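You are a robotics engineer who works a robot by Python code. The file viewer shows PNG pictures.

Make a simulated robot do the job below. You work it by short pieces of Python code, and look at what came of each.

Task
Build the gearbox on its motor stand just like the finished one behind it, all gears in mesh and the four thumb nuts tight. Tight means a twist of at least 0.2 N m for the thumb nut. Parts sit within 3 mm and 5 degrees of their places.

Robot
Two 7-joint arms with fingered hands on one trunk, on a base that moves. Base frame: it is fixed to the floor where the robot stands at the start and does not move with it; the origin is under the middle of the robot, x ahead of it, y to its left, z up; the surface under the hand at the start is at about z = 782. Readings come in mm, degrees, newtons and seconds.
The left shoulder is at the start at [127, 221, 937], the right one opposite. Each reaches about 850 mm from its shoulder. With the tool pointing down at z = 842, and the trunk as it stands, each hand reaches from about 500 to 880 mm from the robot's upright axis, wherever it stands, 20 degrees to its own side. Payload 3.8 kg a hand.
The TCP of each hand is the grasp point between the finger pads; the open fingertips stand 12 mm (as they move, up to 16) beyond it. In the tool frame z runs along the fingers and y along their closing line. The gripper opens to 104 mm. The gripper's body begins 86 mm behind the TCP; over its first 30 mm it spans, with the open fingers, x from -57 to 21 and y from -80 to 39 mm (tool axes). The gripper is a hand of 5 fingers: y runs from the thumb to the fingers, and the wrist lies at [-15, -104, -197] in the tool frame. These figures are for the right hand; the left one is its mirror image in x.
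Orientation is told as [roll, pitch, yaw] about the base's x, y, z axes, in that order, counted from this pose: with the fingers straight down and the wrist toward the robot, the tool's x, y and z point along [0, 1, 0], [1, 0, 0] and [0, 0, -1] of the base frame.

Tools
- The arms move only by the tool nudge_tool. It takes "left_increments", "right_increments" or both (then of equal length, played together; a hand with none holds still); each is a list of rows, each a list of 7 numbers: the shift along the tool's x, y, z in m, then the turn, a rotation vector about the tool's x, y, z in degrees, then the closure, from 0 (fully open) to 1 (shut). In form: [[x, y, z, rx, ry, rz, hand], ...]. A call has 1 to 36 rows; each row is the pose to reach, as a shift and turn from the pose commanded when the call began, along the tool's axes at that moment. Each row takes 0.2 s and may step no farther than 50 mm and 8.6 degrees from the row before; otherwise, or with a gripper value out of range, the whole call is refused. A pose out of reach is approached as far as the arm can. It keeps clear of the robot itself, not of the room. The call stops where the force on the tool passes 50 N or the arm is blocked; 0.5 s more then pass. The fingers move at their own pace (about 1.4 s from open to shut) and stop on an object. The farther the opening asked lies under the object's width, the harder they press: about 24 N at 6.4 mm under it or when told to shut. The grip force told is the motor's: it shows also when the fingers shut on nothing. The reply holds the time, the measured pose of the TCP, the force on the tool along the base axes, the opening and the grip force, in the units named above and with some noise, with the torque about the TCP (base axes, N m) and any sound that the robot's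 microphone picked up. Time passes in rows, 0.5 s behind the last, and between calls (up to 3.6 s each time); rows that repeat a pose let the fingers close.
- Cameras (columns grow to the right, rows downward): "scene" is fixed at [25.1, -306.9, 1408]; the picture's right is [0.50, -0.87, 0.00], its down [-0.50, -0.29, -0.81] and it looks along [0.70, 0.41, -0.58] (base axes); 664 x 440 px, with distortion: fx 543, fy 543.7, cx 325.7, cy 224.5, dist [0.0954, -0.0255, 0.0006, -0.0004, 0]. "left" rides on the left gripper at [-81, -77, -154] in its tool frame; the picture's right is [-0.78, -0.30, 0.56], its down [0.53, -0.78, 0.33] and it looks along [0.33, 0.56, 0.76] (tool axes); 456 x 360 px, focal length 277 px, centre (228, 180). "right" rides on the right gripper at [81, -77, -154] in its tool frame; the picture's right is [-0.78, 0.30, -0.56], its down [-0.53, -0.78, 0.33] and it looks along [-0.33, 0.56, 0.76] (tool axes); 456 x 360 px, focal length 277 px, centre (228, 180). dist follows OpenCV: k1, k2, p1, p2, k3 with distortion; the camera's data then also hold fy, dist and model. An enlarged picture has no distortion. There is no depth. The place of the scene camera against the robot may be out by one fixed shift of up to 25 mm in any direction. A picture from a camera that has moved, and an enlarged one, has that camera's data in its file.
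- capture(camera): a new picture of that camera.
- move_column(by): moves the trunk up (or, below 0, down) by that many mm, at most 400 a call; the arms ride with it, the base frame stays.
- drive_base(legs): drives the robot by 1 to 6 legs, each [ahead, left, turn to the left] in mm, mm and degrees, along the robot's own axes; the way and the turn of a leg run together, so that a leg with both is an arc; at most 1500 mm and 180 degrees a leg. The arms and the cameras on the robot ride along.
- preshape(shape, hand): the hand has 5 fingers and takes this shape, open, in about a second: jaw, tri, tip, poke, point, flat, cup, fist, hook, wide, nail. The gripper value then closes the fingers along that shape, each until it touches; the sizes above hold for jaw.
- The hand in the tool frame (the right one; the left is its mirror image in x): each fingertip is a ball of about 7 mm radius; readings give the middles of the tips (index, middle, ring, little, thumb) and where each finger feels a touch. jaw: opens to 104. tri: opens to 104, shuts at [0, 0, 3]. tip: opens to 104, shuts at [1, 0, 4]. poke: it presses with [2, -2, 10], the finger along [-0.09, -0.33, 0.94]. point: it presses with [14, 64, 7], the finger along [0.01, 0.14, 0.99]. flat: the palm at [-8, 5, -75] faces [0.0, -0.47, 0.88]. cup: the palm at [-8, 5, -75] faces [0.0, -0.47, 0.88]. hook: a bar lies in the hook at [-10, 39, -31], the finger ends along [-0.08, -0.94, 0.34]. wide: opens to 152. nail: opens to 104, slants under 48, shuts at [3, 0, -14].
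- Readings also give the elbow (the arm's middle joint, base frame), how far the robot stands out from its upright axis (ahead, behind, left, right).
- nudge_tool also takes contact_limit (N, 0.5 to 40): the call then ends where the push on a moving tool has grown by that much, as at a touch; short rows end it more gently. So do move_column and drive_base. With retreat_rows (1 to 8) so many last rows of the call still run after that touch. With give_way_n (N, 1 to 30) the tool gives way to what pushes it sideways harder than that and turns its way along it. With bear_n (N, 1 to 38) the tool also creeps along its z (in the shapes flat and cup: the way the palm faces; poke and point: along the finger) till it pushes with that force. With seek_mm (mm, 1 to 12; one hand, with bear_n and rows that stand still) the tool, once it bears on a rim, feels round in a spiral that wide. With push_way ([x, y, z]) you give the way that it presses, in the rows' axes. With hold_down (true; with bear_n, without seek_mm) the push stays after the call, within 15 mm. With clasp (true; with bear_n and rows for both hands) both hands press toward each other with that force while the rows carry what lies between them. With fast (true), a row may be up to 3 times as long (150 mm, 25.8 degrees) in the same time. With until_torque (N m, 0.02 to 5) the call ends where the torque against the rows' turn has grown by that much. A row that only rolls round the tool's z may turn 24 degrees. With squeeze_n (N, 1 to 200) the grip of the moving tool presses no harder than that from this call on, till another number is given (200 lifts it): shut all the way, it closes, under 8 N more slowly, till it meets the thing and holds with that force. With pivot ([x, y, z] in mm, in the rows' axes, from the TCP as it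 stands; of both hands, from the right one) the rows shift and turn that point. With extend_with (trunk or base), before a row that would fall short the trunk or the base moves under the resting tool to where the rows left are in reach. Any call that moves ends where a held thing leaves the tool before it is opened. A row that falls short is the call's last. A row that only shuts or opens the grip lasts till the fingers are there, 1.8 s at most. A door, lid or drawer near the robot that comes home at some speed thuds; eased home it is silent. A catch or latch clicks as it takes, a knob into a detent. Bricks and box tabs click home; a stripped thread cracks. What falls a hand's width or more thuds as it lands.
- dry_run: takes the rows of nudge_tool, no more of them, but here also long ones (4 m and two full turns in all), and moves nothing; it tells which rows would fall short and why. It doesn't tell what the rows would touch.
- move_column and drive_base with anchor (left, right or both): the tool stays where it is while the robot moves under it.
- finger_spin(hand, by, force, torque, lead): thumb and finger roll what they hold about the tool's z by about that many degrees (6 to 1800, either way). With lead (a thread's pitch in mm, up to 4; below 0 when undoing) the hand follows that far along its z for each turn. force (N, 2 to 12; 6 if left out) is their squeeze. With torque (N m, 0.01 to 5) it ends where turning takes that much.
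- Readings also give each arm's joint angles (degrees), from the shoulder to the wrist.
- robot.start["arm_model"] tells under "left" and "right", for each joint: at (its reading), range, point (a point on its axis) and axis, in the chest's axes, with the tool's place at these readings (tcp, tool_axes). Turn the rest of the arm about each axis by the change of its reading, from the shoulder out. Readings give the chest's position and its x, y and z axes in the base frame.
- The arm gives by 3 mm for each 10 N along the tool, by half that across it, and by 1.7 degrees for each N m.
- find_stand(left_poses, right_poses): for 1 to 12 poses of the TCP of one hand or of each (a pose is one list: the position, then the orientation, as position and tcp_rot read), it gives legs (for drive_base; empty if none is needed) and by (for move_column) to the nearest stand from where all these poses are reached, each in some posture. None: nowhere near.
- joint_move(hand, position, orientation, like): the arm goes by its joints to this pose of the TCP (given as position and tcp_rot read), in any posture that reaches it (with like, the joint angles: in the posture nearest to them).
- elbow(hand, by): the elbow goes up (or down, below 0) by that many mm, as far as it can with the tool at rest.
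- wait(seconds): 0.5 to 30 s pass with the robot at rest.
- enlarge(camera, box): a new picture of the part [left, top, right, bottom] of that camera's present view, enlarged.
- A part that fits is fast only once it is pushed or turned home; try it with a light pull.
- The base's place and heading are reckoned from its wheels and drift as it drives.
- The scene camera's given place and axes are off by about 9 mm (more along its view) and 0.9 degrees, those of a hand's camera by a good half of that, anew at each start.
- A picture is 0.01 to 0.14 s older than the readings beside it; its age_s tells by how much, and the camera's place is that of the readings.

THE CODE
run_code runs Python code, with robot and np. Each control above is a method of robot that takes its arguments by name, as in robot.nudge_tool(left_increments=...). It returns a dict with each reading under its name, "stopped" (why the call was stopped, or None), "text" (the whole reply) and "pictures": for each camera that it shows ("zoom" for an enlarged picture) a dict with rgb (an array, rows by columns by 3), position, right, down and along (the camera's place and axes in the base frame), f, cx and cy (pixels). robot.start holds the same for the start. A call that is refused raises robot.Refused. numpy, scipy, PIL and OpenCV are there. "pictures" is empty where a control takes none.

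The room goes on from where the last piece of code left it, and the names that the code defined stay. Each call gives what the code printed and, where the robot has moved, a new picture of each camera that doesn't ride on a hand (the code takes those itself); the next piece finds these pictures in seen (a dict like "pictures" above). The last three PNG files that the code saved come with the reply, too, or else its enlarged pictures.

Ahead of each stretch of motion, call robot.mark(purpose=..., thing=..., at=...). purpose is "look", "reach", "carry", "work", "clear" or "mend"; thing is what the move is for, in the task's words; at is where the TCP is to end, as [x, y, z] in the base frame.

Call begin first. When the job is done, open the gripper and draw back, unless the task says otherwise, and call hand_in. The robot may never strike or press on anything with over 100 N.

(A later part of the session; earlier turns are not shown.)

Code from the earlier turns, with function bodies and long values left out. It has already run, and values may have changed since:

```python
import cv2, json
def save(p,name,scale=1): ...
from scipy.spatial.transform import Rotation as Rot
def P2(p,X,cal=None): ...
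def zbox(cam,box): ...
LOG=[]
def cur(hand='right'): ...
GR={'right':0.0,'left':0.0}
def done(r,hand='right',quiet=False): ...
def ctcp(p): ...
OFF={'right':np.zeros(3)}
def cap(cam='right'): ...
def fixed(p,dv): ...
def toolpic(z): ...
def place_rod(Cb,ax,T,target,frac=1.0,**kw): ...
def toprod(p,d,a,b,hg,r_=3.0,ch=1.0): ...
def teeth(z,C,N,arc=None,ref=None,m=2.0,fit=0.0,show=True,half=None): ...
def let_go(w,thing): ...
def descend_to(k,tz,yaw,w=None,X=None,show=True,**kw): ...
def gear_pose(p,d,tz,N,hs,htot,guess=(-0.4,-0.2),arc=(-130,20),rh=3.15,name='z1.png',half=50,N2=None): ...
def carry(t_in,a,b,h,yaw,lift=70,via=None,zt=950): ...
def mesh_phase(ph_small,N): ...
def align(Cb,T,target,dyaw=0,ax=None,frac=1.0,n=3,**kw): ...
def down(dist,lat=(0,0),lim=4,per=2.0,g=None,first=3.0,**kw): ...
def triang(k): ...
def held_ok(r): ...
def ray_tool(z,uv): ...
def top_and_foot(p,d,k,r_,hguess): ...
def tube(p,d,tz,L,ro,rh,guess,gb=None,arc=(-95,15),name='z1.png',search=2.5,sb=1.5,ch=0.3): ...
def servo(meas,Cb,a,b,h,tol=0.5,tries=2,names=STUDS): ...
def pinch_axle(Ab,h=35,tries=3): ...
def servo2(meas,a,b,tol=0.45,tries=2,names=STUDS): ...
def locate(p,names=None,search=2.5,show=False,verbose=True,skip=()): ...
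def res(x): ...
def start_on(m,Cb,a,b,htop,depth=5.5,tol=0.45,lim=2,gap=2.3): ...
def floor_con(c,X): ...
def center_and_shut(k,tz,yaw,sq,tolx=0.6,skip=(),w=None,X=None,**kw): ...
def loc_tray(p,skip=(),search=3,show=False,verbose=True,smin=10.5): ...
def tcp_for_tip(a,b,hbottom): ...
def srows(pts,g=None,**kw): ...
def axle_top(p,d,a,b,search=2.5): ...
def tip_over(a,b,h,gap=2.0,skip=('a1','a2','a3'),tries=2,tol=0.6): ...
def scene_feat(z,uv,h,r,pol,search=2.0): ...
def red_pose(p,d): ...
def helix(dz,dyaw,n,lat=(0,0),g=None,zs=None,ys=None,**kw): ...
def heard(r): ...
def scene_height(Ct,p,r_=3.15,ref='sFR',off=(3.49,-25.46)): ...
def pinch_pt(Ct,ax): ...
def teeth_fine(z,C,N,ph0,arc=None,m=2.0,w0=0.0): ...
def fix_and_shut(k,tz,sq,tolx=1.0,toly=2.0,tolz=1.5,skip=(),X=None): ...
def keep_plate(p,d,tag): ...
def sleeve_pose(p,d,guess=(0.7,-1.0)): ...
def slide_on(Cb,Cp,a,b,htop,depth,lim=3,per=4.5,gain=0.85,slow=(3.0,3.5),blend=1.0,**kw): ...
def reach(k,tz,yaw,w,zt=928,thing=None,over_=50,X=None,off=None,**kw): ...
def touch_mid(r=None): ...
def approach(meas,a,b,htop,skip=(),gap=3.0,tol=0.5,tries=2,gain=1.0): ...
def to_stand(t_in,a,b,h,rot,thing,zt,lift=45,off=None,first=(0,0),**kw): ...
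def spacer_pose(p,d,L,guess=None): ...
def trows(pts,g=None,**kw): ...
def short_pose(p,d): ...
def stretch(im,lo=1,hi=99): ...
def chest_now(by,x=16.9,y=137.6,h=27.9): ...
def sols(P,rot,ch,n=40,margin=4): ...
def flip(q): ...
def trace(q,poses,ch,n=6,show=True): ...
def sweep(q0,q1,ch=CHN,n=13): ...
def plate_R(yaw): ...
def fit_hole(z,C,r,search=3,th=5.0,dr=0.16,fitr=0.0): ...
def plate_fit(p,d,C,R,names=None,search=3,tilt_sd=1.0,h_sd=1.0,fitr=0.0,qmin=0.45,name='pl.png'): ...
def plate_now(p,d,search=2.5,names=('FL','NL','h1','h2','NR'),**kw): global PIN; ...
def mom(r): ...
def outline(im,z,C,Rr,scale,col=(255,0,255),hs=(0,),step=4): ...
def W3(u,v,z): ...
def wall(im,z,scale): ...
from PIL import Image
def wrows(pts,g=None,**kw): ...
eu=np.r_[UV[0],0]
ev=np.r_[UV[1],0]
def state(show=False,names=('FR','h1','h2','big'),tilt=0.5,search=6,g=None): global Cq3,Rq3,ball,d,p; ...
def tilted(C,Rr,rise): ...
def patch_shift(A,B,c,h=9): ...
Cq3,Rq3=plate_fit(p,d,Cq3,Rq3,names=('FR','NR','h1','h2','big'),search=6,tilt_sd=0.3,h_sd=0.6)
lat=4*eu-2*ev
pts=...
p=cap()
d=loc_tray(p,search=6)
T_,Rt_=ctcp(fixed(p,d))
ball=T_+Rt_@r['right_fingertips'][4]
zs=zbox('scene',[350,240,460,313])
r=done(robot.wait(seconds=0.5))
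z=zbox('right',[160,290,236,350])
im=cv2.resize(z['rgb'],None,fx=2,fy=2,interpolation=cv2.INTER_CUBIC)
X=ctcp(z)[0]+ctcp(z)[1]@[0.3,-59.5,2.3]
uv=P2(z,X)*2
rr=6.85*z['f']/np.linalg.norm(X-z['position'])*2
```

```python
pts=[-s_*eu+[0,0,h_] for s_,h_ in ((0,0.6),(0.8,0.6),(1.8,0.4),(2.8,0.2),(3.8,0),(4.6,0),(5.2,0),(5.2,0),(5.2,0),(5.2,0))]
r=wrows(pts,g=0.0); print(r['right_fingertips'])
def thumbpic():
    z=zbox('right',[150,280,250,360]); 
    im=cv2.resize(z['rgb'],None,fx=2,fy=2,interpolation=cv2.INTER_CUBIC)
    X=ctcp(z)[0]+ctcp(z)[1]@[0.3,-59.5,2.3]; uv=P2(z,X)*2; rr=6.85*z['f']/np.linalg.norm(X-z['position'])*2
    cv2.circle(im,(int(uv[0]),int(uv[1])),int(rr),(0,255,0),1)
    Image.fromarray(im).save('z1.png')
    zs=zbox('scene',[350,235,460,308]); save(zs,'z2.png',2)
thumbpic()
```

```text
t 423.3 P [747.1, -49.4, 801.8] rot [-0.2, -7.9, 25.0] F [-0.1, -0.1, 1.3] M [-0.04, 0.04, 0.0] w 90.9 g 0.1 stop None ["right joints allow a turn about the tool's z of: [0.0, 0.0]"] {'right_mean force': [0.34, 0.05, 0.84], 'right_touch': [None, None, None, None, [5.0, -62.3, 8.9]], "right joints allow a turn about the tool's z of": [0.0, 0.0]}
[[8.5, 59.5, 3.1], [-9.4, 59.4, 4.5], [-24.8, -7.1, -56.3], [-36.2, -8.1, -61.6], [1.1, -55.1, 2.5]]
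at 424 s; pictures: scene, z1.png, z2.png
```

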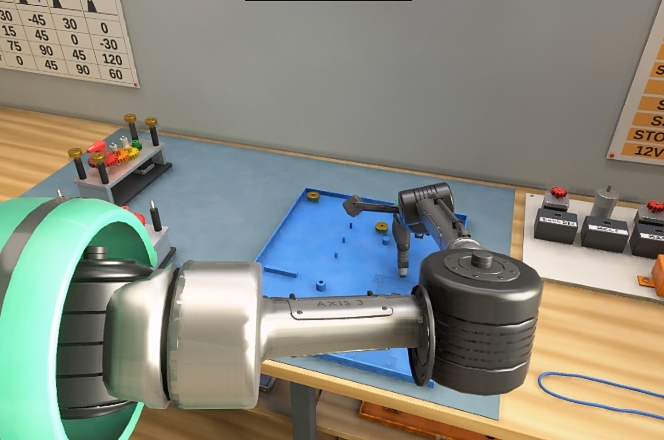

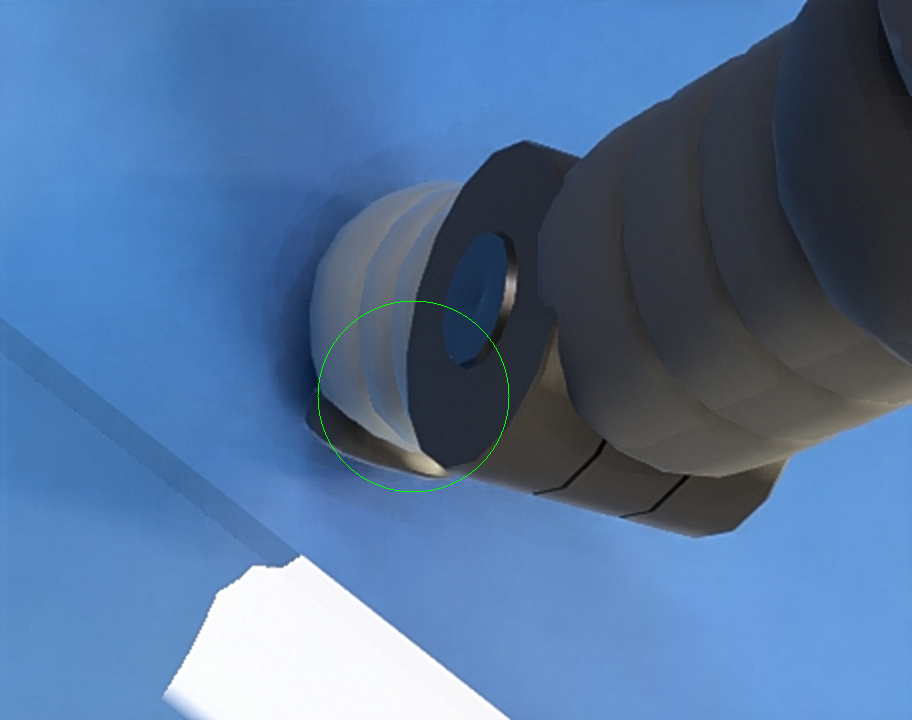

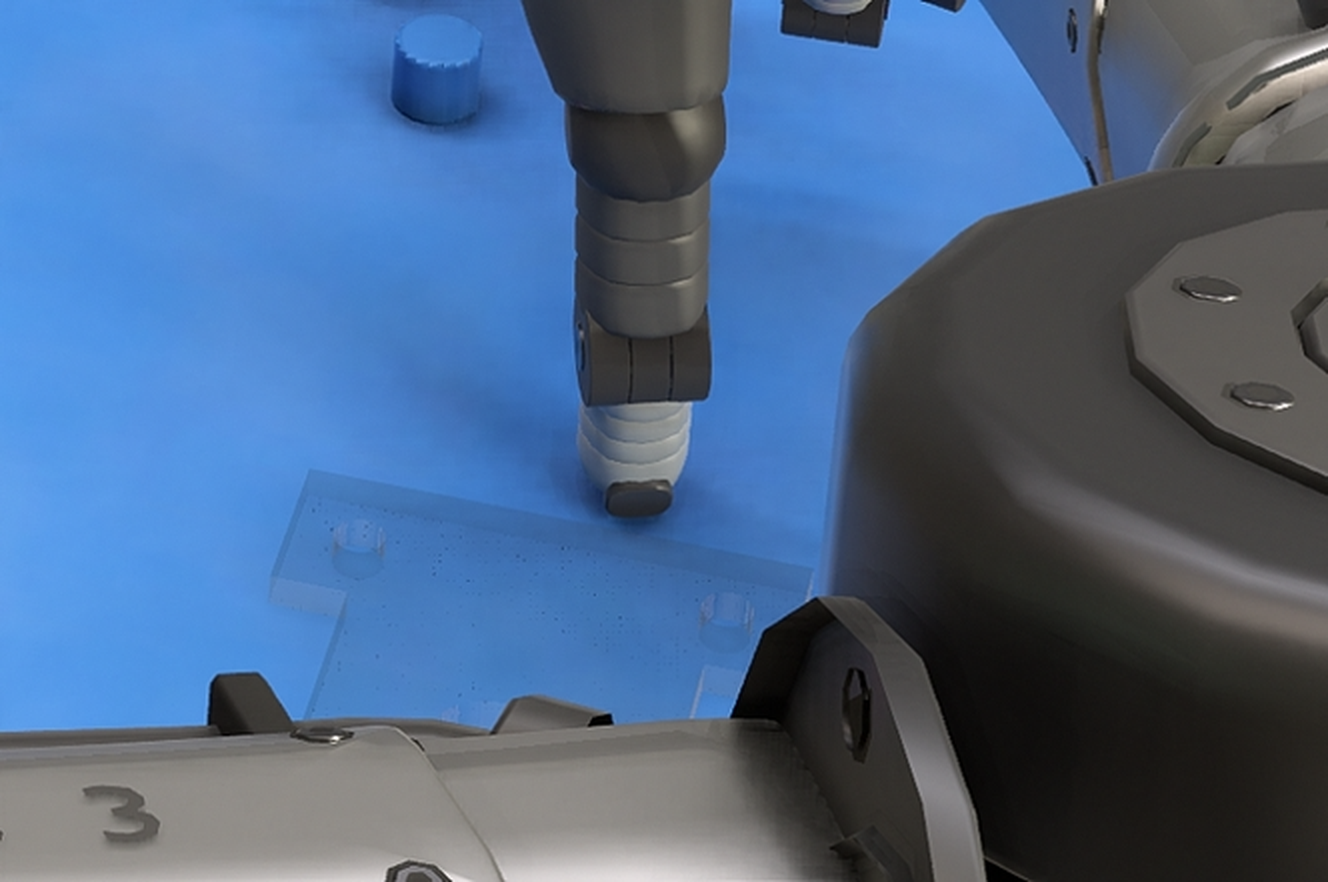

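```python
def prow(shifts,rots,pivot,g=None,dry_=False,**kw):
    """world shifts of the tool point 'pivot' with world rotation vectors (deg) about it"""
    Rt=cur()[1]; g=GR['right'] if g is None else g; rows=[]; pv=np.array(pivot,float)
    for s_,w_ in zip(shifts,rots):
        rv=Rt.T@np.array(w_,float); Q=Rot.from_rotvec(rv,degrees=True).as_matrix()
        rows.append(list(map(float,np.r_[(Rt.T@np.array(s_,float)+pv-Q@pv)/1000,rv,g])))
    if dry_: print(robot.dry_run(right_increments=rows)['text']); return
    r=robot.nudge_tool(right_increments=rows,**kw); GR['right']=g; return done(r)
ax=cur()[1][:,0].copy(); ax[2]=0; ax/=np.linalg.norm(ax)
fr=[0.06,0.18,0.34,0.5,0.66,0.8,0.92,1,1,1]
sh=[-5*f_*eu+[0,0,0.2*np.sin(np.pi*f_)] for f_ in fr]; ro=[-16*f_*ax for f_ in fr]
TH=[0.6,-55.1,2.3]
prow(sh,ro,TH,dry_=True)
r=prow(sh,ro,TH); print(r['right_fingertips'],r['right_joint angles'])
thumbpic()
```

```text
every row is in reach
right fingertips at the last pose, as now bent (base frame): [[785.0, -21.0, 837.0], [793.0, -38.0, 836.0], [722.0, -88.0, 864.0], [724.0, -99.0, 869.0], [693.0, -73.0, 791.0]]
t 428.4 P [737.1, -53.7, 816.5] rot [-0.2, -23.9, 24.9] F [2.2, -1.0, 6.1] M [-0.15, 0.28, 0.1] w 88.9 g 0.1 stop None ["right joints allow a turn about the tool's z of: [170.0, 0.0]"] {'right_mean force': [1.52, -1.62, 6.52], 'right_touch': [None, None, None, None, [2.7, -58.2, 9.8]], "right joints allow a turn about the tool's z of": [170.0, 0.0]}
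[[8.5, 59.5, 3.1], [-9.4, 59.4, 4.5], [-24.8, -7.1, -56.3], [-36.2, -8.1, -61.6], [0.4, -52.1, 1.9]] [59.2, 92.6, -74.9, 98.2, 18.1, -8.7, 73.9]
at 429 s; pictures: scene, z1.png, z2.png
```

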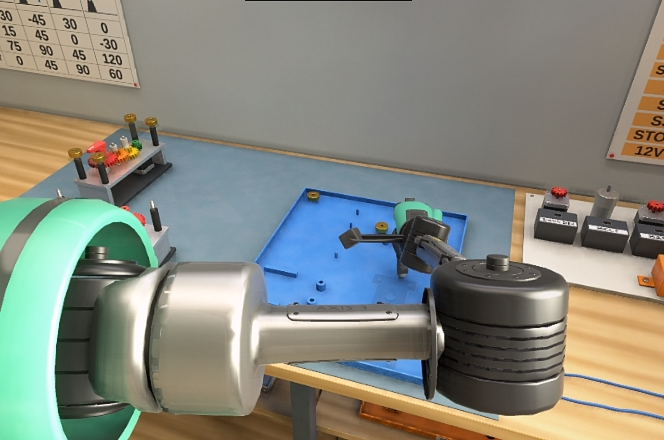

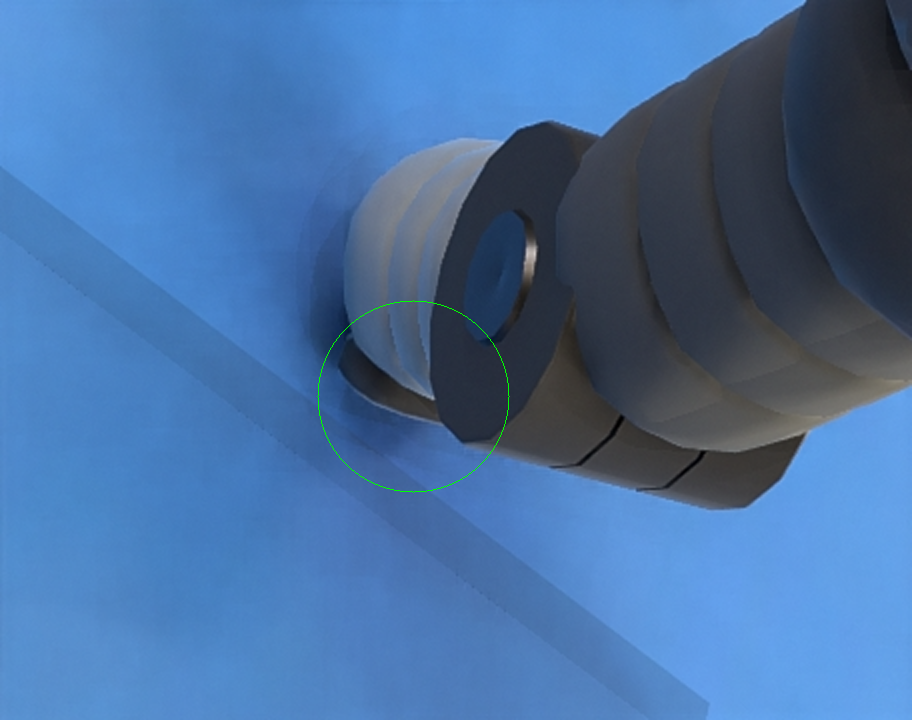

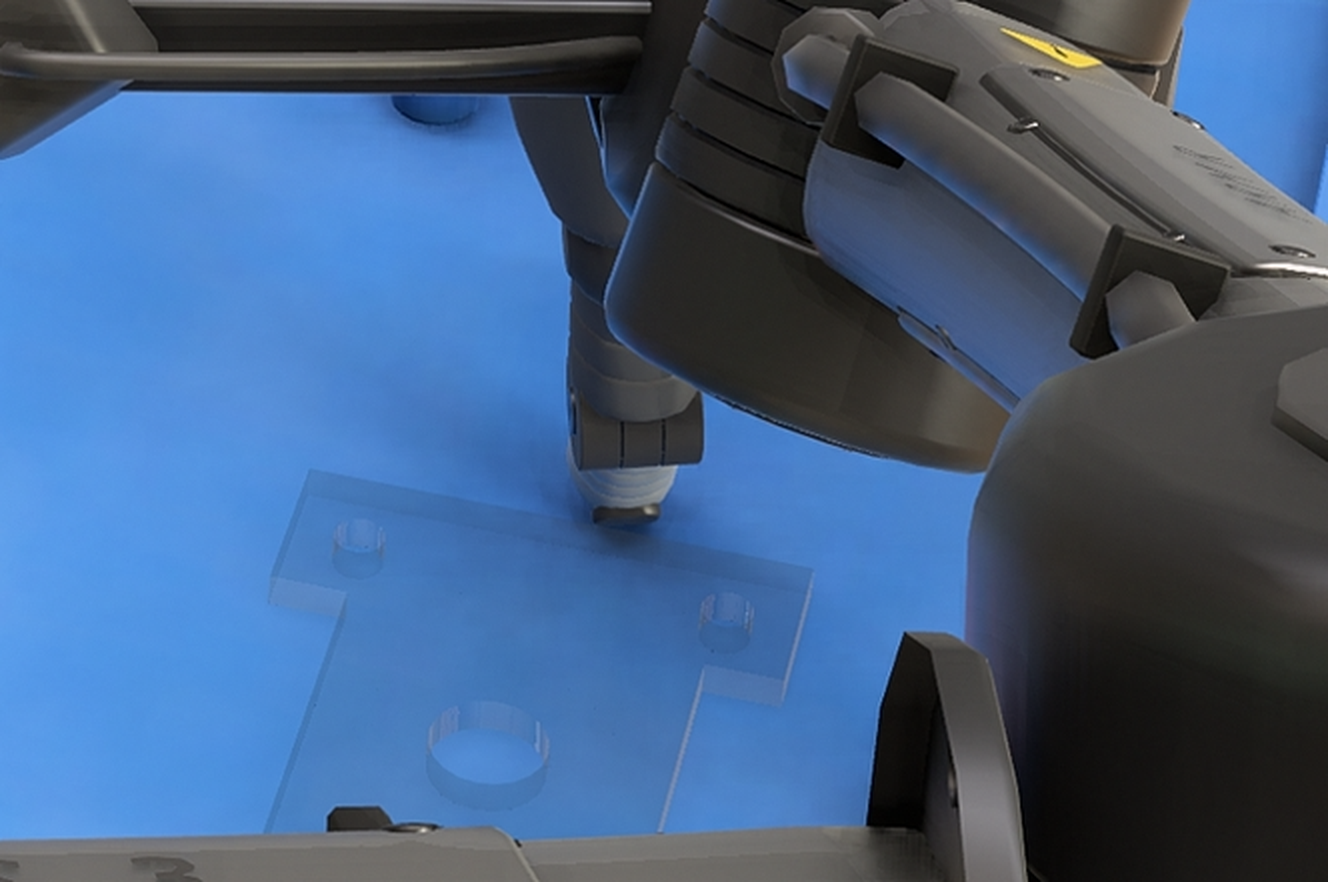

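```python
fr=[0.0,0.08,0.22,0.4,0.58,0.75,0.89,0.97,1,1,1]
sh=[(2+7.5*min(1,f_*2))*eu+[0,0,3.5+min(1,f_*4)*1.5] for f_ in fr]; ro=[21*f_*ax for f_ in fr]
TH=[0.4,-52.1,1.9]
prow(sh,ro,TH,dry_=True)
r=prow(sh,ro,TH,g=0.0); print(r['right_fingertips'],r['right_joint angles'])
thumbpic()
```

```text
every row is in reach
right fingertips at the last pose, as now bent (base frame): [[802.0, -16.0, 802.0], [810.0, -32.0, 801.0], [754.0, -75.0, 858.0], [757.0, -86.0, 864.0], [705.0, -70.0, 797.0]]
t 433.5 P [753.2, -48.7, 802.4] rot [-0.2, -3.3, 25.1] F [0.0, -1.0, 0.1] M [0.04, 0.01, -0.03] w 95.6 g 0.0 stop None ["right joints allow a turn about the tool's z of: [140.0, -70.0]"] {'right_mean force': [0.2, -0.31, -0.27], "right joints allow a turn about the tool's z of": [140.0, -70.0]}
[[8.5, 59.5, 3.1], [-9.4, 59.4, 4.5], [-24.8, -7.1, -56.3], [-36.2, -8.1, -61.6], [-0.3, -60.1, 1.1]] [61.8, 80.4, -63.9, 84.3, 78.8, -37.1, 9.3]
at 434 s; pictures: scene, z1.png, z2.png
```

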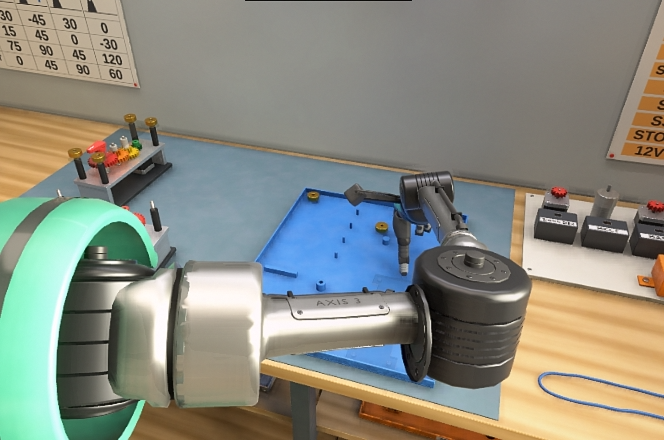

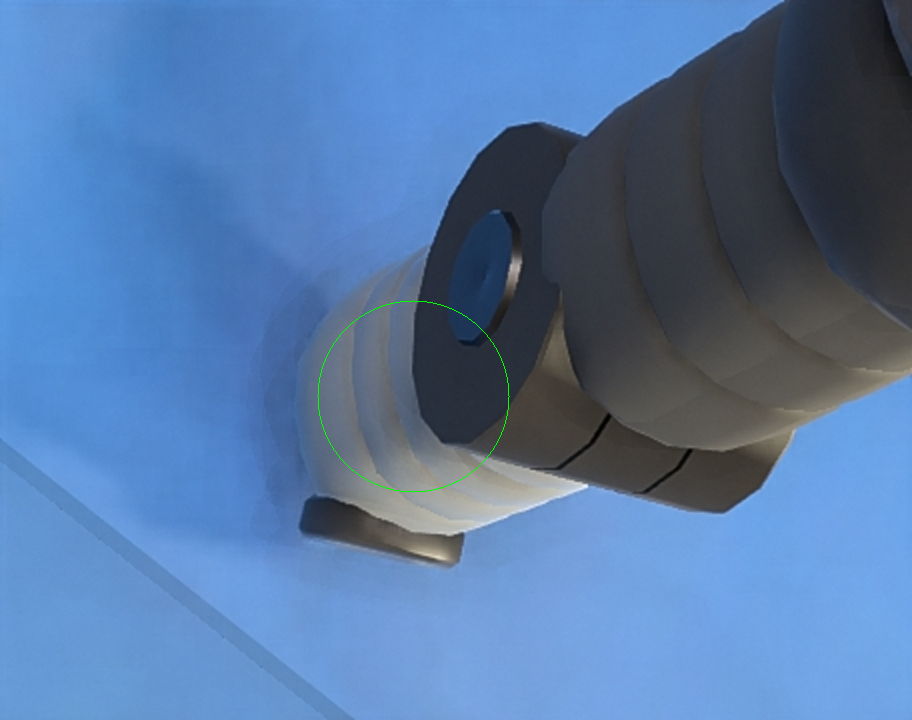

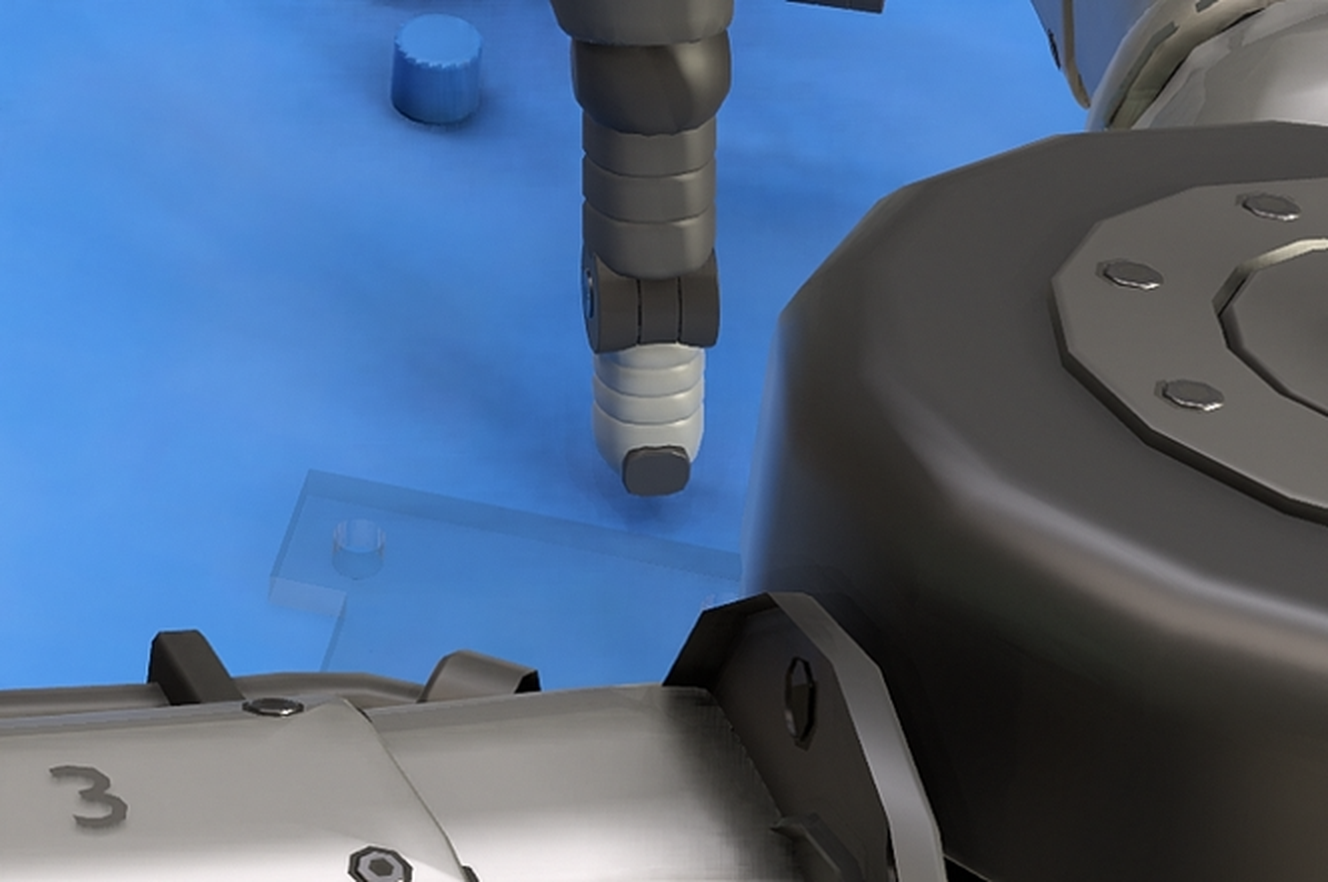

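```python
pts=[-s_*eu+[0,0,-h_] for s_,h_ in ((0.5,1.5),(1.5,3.2),(3,4.2),(4.5,4.3),(6,4.3),(7.2,4.3),(8.2,4.3),(9,4.3),(9,4.3),(9,4.3))]
r=wrows(pts,g=0.0); print(r['right_fingertips'][4])
thumbpic()
```

```text
t 438.2 P [744.6, -51.0, 797.2] rot [-0.2, -3.2, 25.1] F [0.8, 0.4, -0.2] M [0.01, 0.0, -0.01] w 95.7 g 0.2 stop None ["right joints allow a turn about the tool's z of: [150.0, -80.0]"] {'right_mean force': [0.61, 0.46, 0.29], 'right_touch': [None, None, None, None, [2.6, -65.2, 5.9]], "right joints allow a turn about the tool's z of": [150.0, -80.0]}
[0.4, -58.8, 2.3]
at 439 s; pictures: scene, z1.png, z2.png
```

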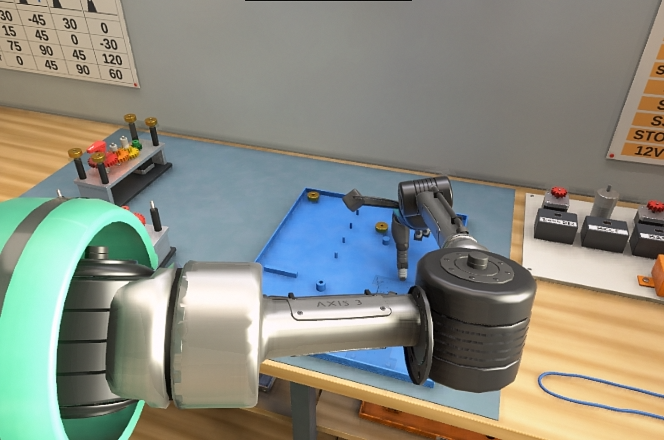

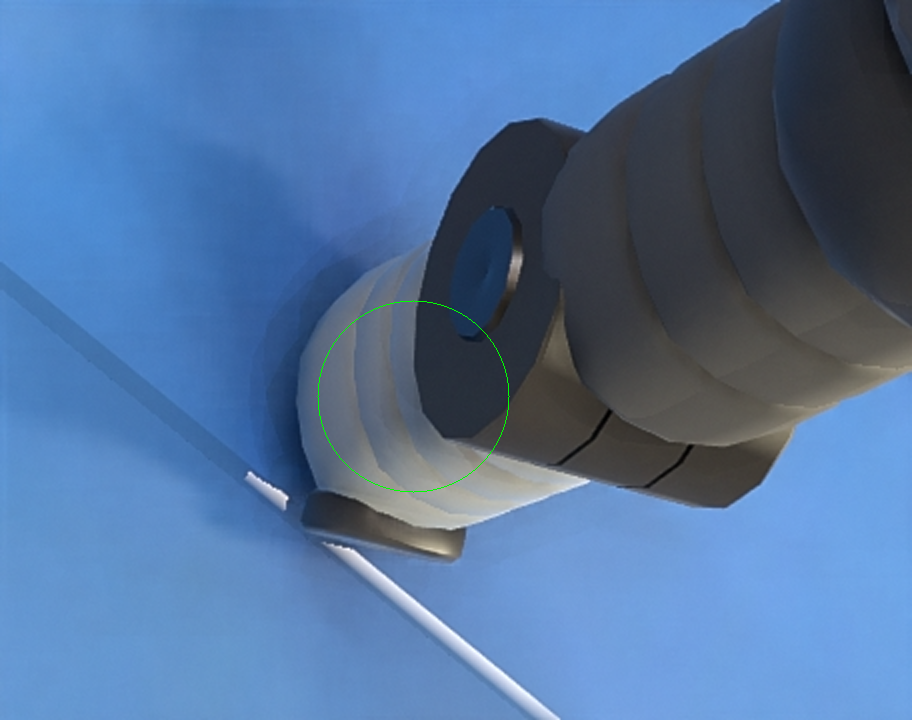

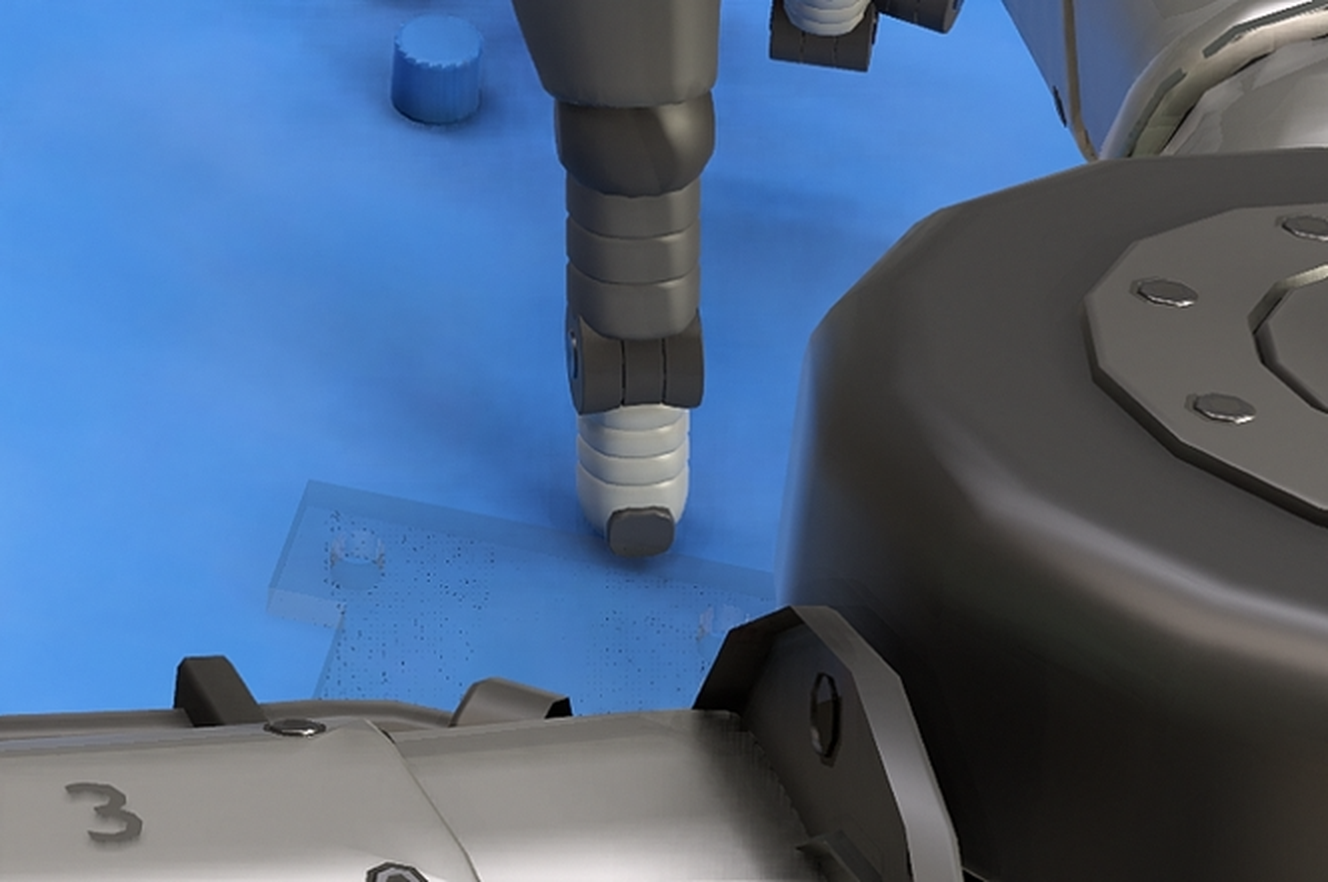

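```python
pts=[-s_*eu+[0,0,-h_] for s_,h_ in ((0.8,0.3),(1.5,0.5),(2,0.5),(2,0.5),(2,0.5),(2,0.5))]
r=wrows(pts,g=0.0); print(r['right_fingertips'][4])
thumbpic()
```

```text
t 441.4 P [742.6, -49.8, 797.3] rot [-0.2, -3.2, 25.1] F [3.3, 1.1, -0.3] M [0.0, -0.05, 0.03] w 96.9 g 0.1 stop None ["right joints allow a turn about the tool's z of: [150.0, -80.0]"] {'right_mean force': [1.92, 0.27, 0.74], 'right_touch': [None, None, None, None, [3.0, -67.1, 4.1]], "right joints allow a turn about the tool's z of": [150.0, -80.0]}
[0.1, -57.8, 1.1]
at 442 s; pictures: scene, z1.png, z2.png
```

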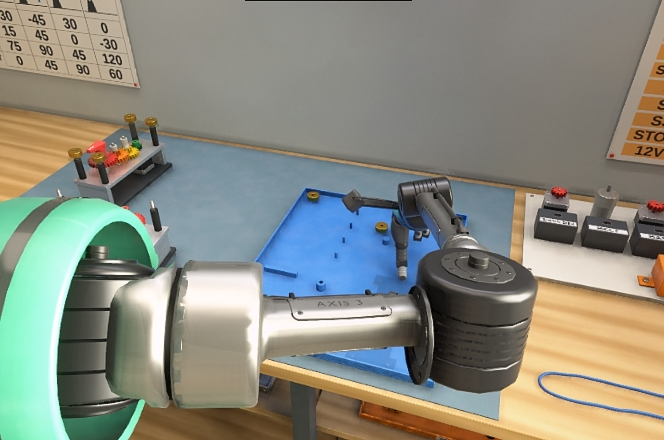

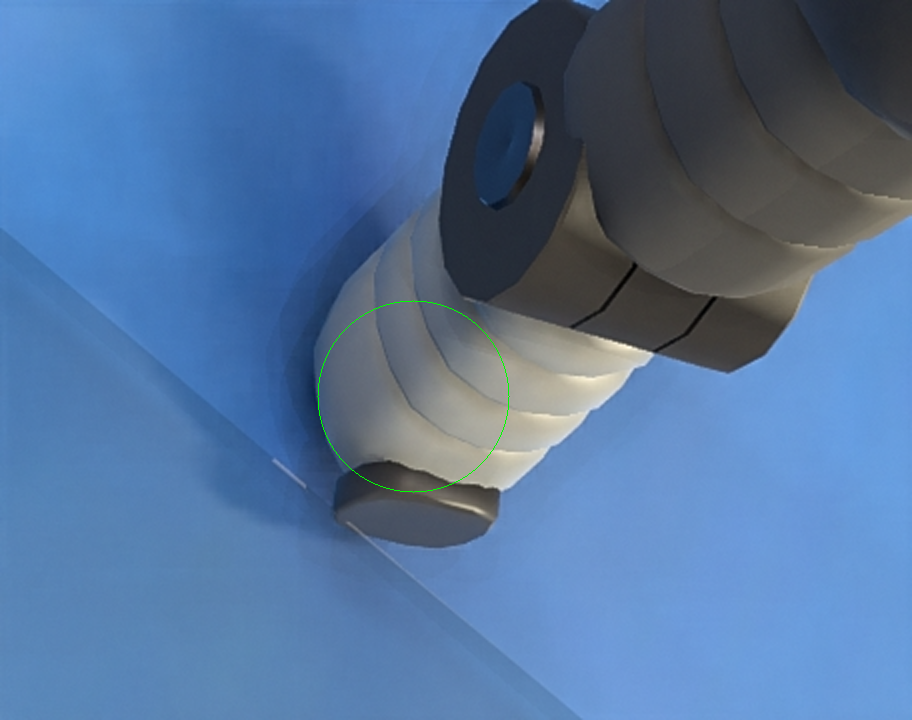

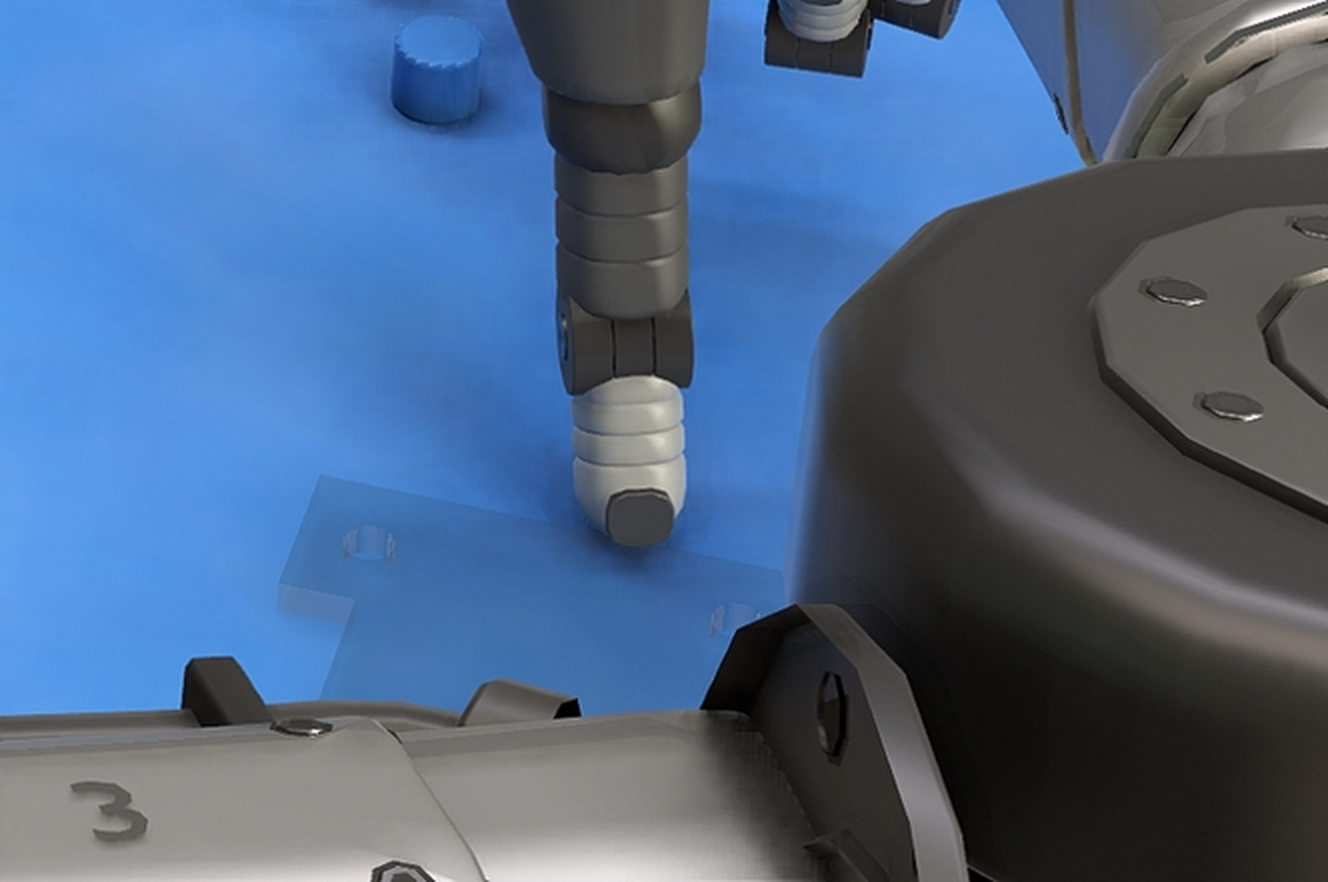

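```python
robot.mark(purpose="work",thing="clear plate",at=(cur()[0]+[0,0,22]).tolist())
pts=[-s_*eu+[0,0,h_] for s_,h_ in ((0.4,0.6),(0.7,1.6),(0.9,3),(1,4.5),(1,6),(1.1,7),(1.1,7),(1.1,7))]
r=wrows(pts,g=0.0); print(r['right_fingertips'][4])
thumbpic()
```

```text
t 443.9 P [741.1, -50.3, 803.7] rot [-0.2, -3.4, 25.2] F [3.2, 1.7, 0.0] M [0.03, -0.09, 0.06] w 96.9 g 0.2 stop None ["right joints allow a turn about the tool's z of: [150.0, -80.0]"] {'right_mean force': [3.98, 0.36, -0.22], 'right_touch': [None, None, None, None, [4.3, -67.4, 5.0]], "right joints allow a turn about the tool's z of": [150.0, -80.0]}
[0.1, -57.8, 1.1]
at 445 s; pictures: scene, z1.png, z2.png
```

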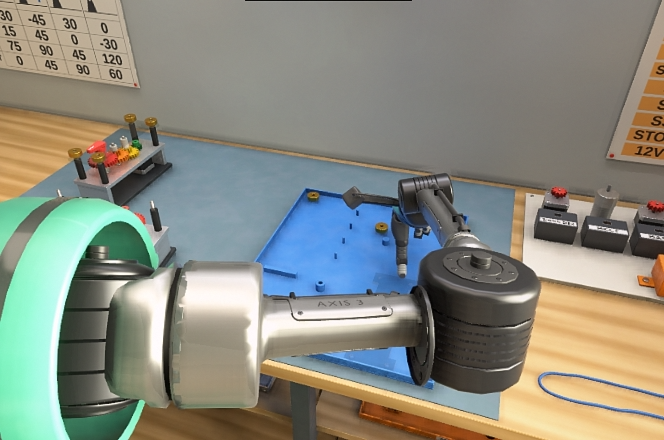

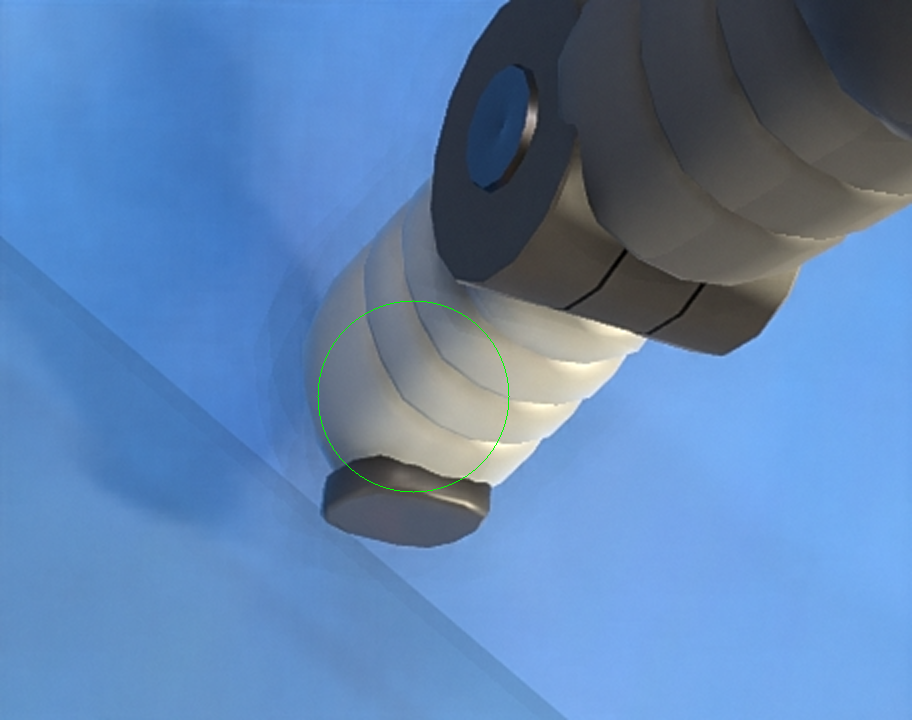

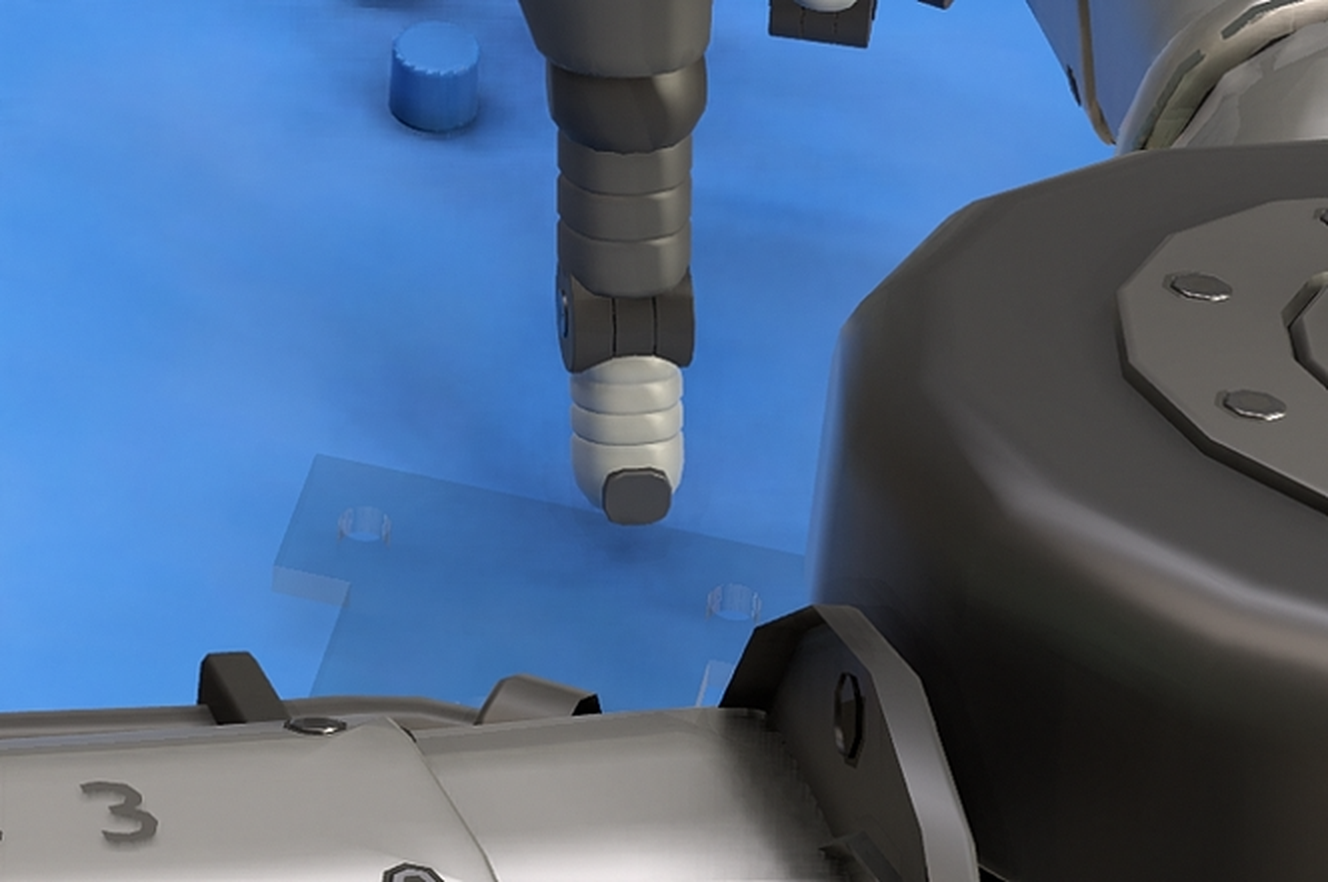

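```python
NP=[4,-67.3,4.5]; rel=np.array([191.8,30.1])
def swing(th,h,bias):
    c,s_=np.cos(np.radians(th)),np.sin(np.radians(th)); Q=np.array([[c,-s_],[s_,c]])
    short=191.4*(np.cos(np.arcsin(7.5/191.4))-np.cos(np.arcsin((7.5+h)/191.4)))*0.88
    v=Q@(rel-[short,0]); v=v*(1-bias/np.linalg.norm(v)); dlt=v-rel
    return dlt[0]*eu+dlt[1]*ev+[0,0,h]
plan=[(0,1.5,0.1),(0,4.5,0.2),(-0.3,8,0.3),(-1,11.5,0.4),(-2.2,14.5,0.5),(-4,16.5,0.6),(-6.2,17.3,0.7),(-8.6,17.5,0.8),(-11,17.5,0.9),(-13.4,17.5,1.0),(-15.8,17.5,1.1),(-18.2,17.5,1.2),(-20.4,17.5,1.3),(-22.2,17.2,1.4),(-23.4,16.5,1.45),(-24,15.5,1.5),(-24,15.5,1.5),(-24,15.5,1.5)]
sh=[swing(*x) for x in plan]; ro=[[0,0,0.6*x[0]] for x in plan]
print(sh[-1]); prow(sh,ro,NP,dry_=True)
r=prow(sh,ro,NP,g=0.0); print(r['right_fingertips'][4],r['right_joint angles'])
p=cap(); save(p,'r.png',2)
z=zbox('right',[110,240,262,360]); save(z,'z1.png',2)
zs=zbox('scene',[310,240,500,366]); save(zs,'z2.png',2)
```

```text
[  9.95 -79.45  15.5 ]
every row is in reach
right fingertips at the last pose, as now bent (base frame): [[811.0, -127.0, 820.0], [814.0, -145.0, 819.0], [749.0, -173.0, 876.0], [750.0, -184.0, 882.0], [697.0, -157.0, 816.0]]
t 450.4 P [755.2, -147.6, 819.2] rot [-0.3, -3.3, 10.9] F [4.4, -0.6, -0.4] M [0.01, 0.01, 0.06] w 96.9 g 0.0 stop None ["right joints allow a turn about the tool's z of: [130.0, -70.0]"] {'right_mean force': [3.23, -0.12, 0.17], 'right_touch': [None, None, None, None, [4.0, -65.8, 4.6]], "right joints allow a turn about the tool's z of": [130.0, -70.0]}
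[0.1, -57.8, 1.1] [58.9, 88.8, -63.0, 82.9, 79.0, -36.1, 17.9]
at 451 s; pictures: scene, r.png, z1.png, z2.png
```

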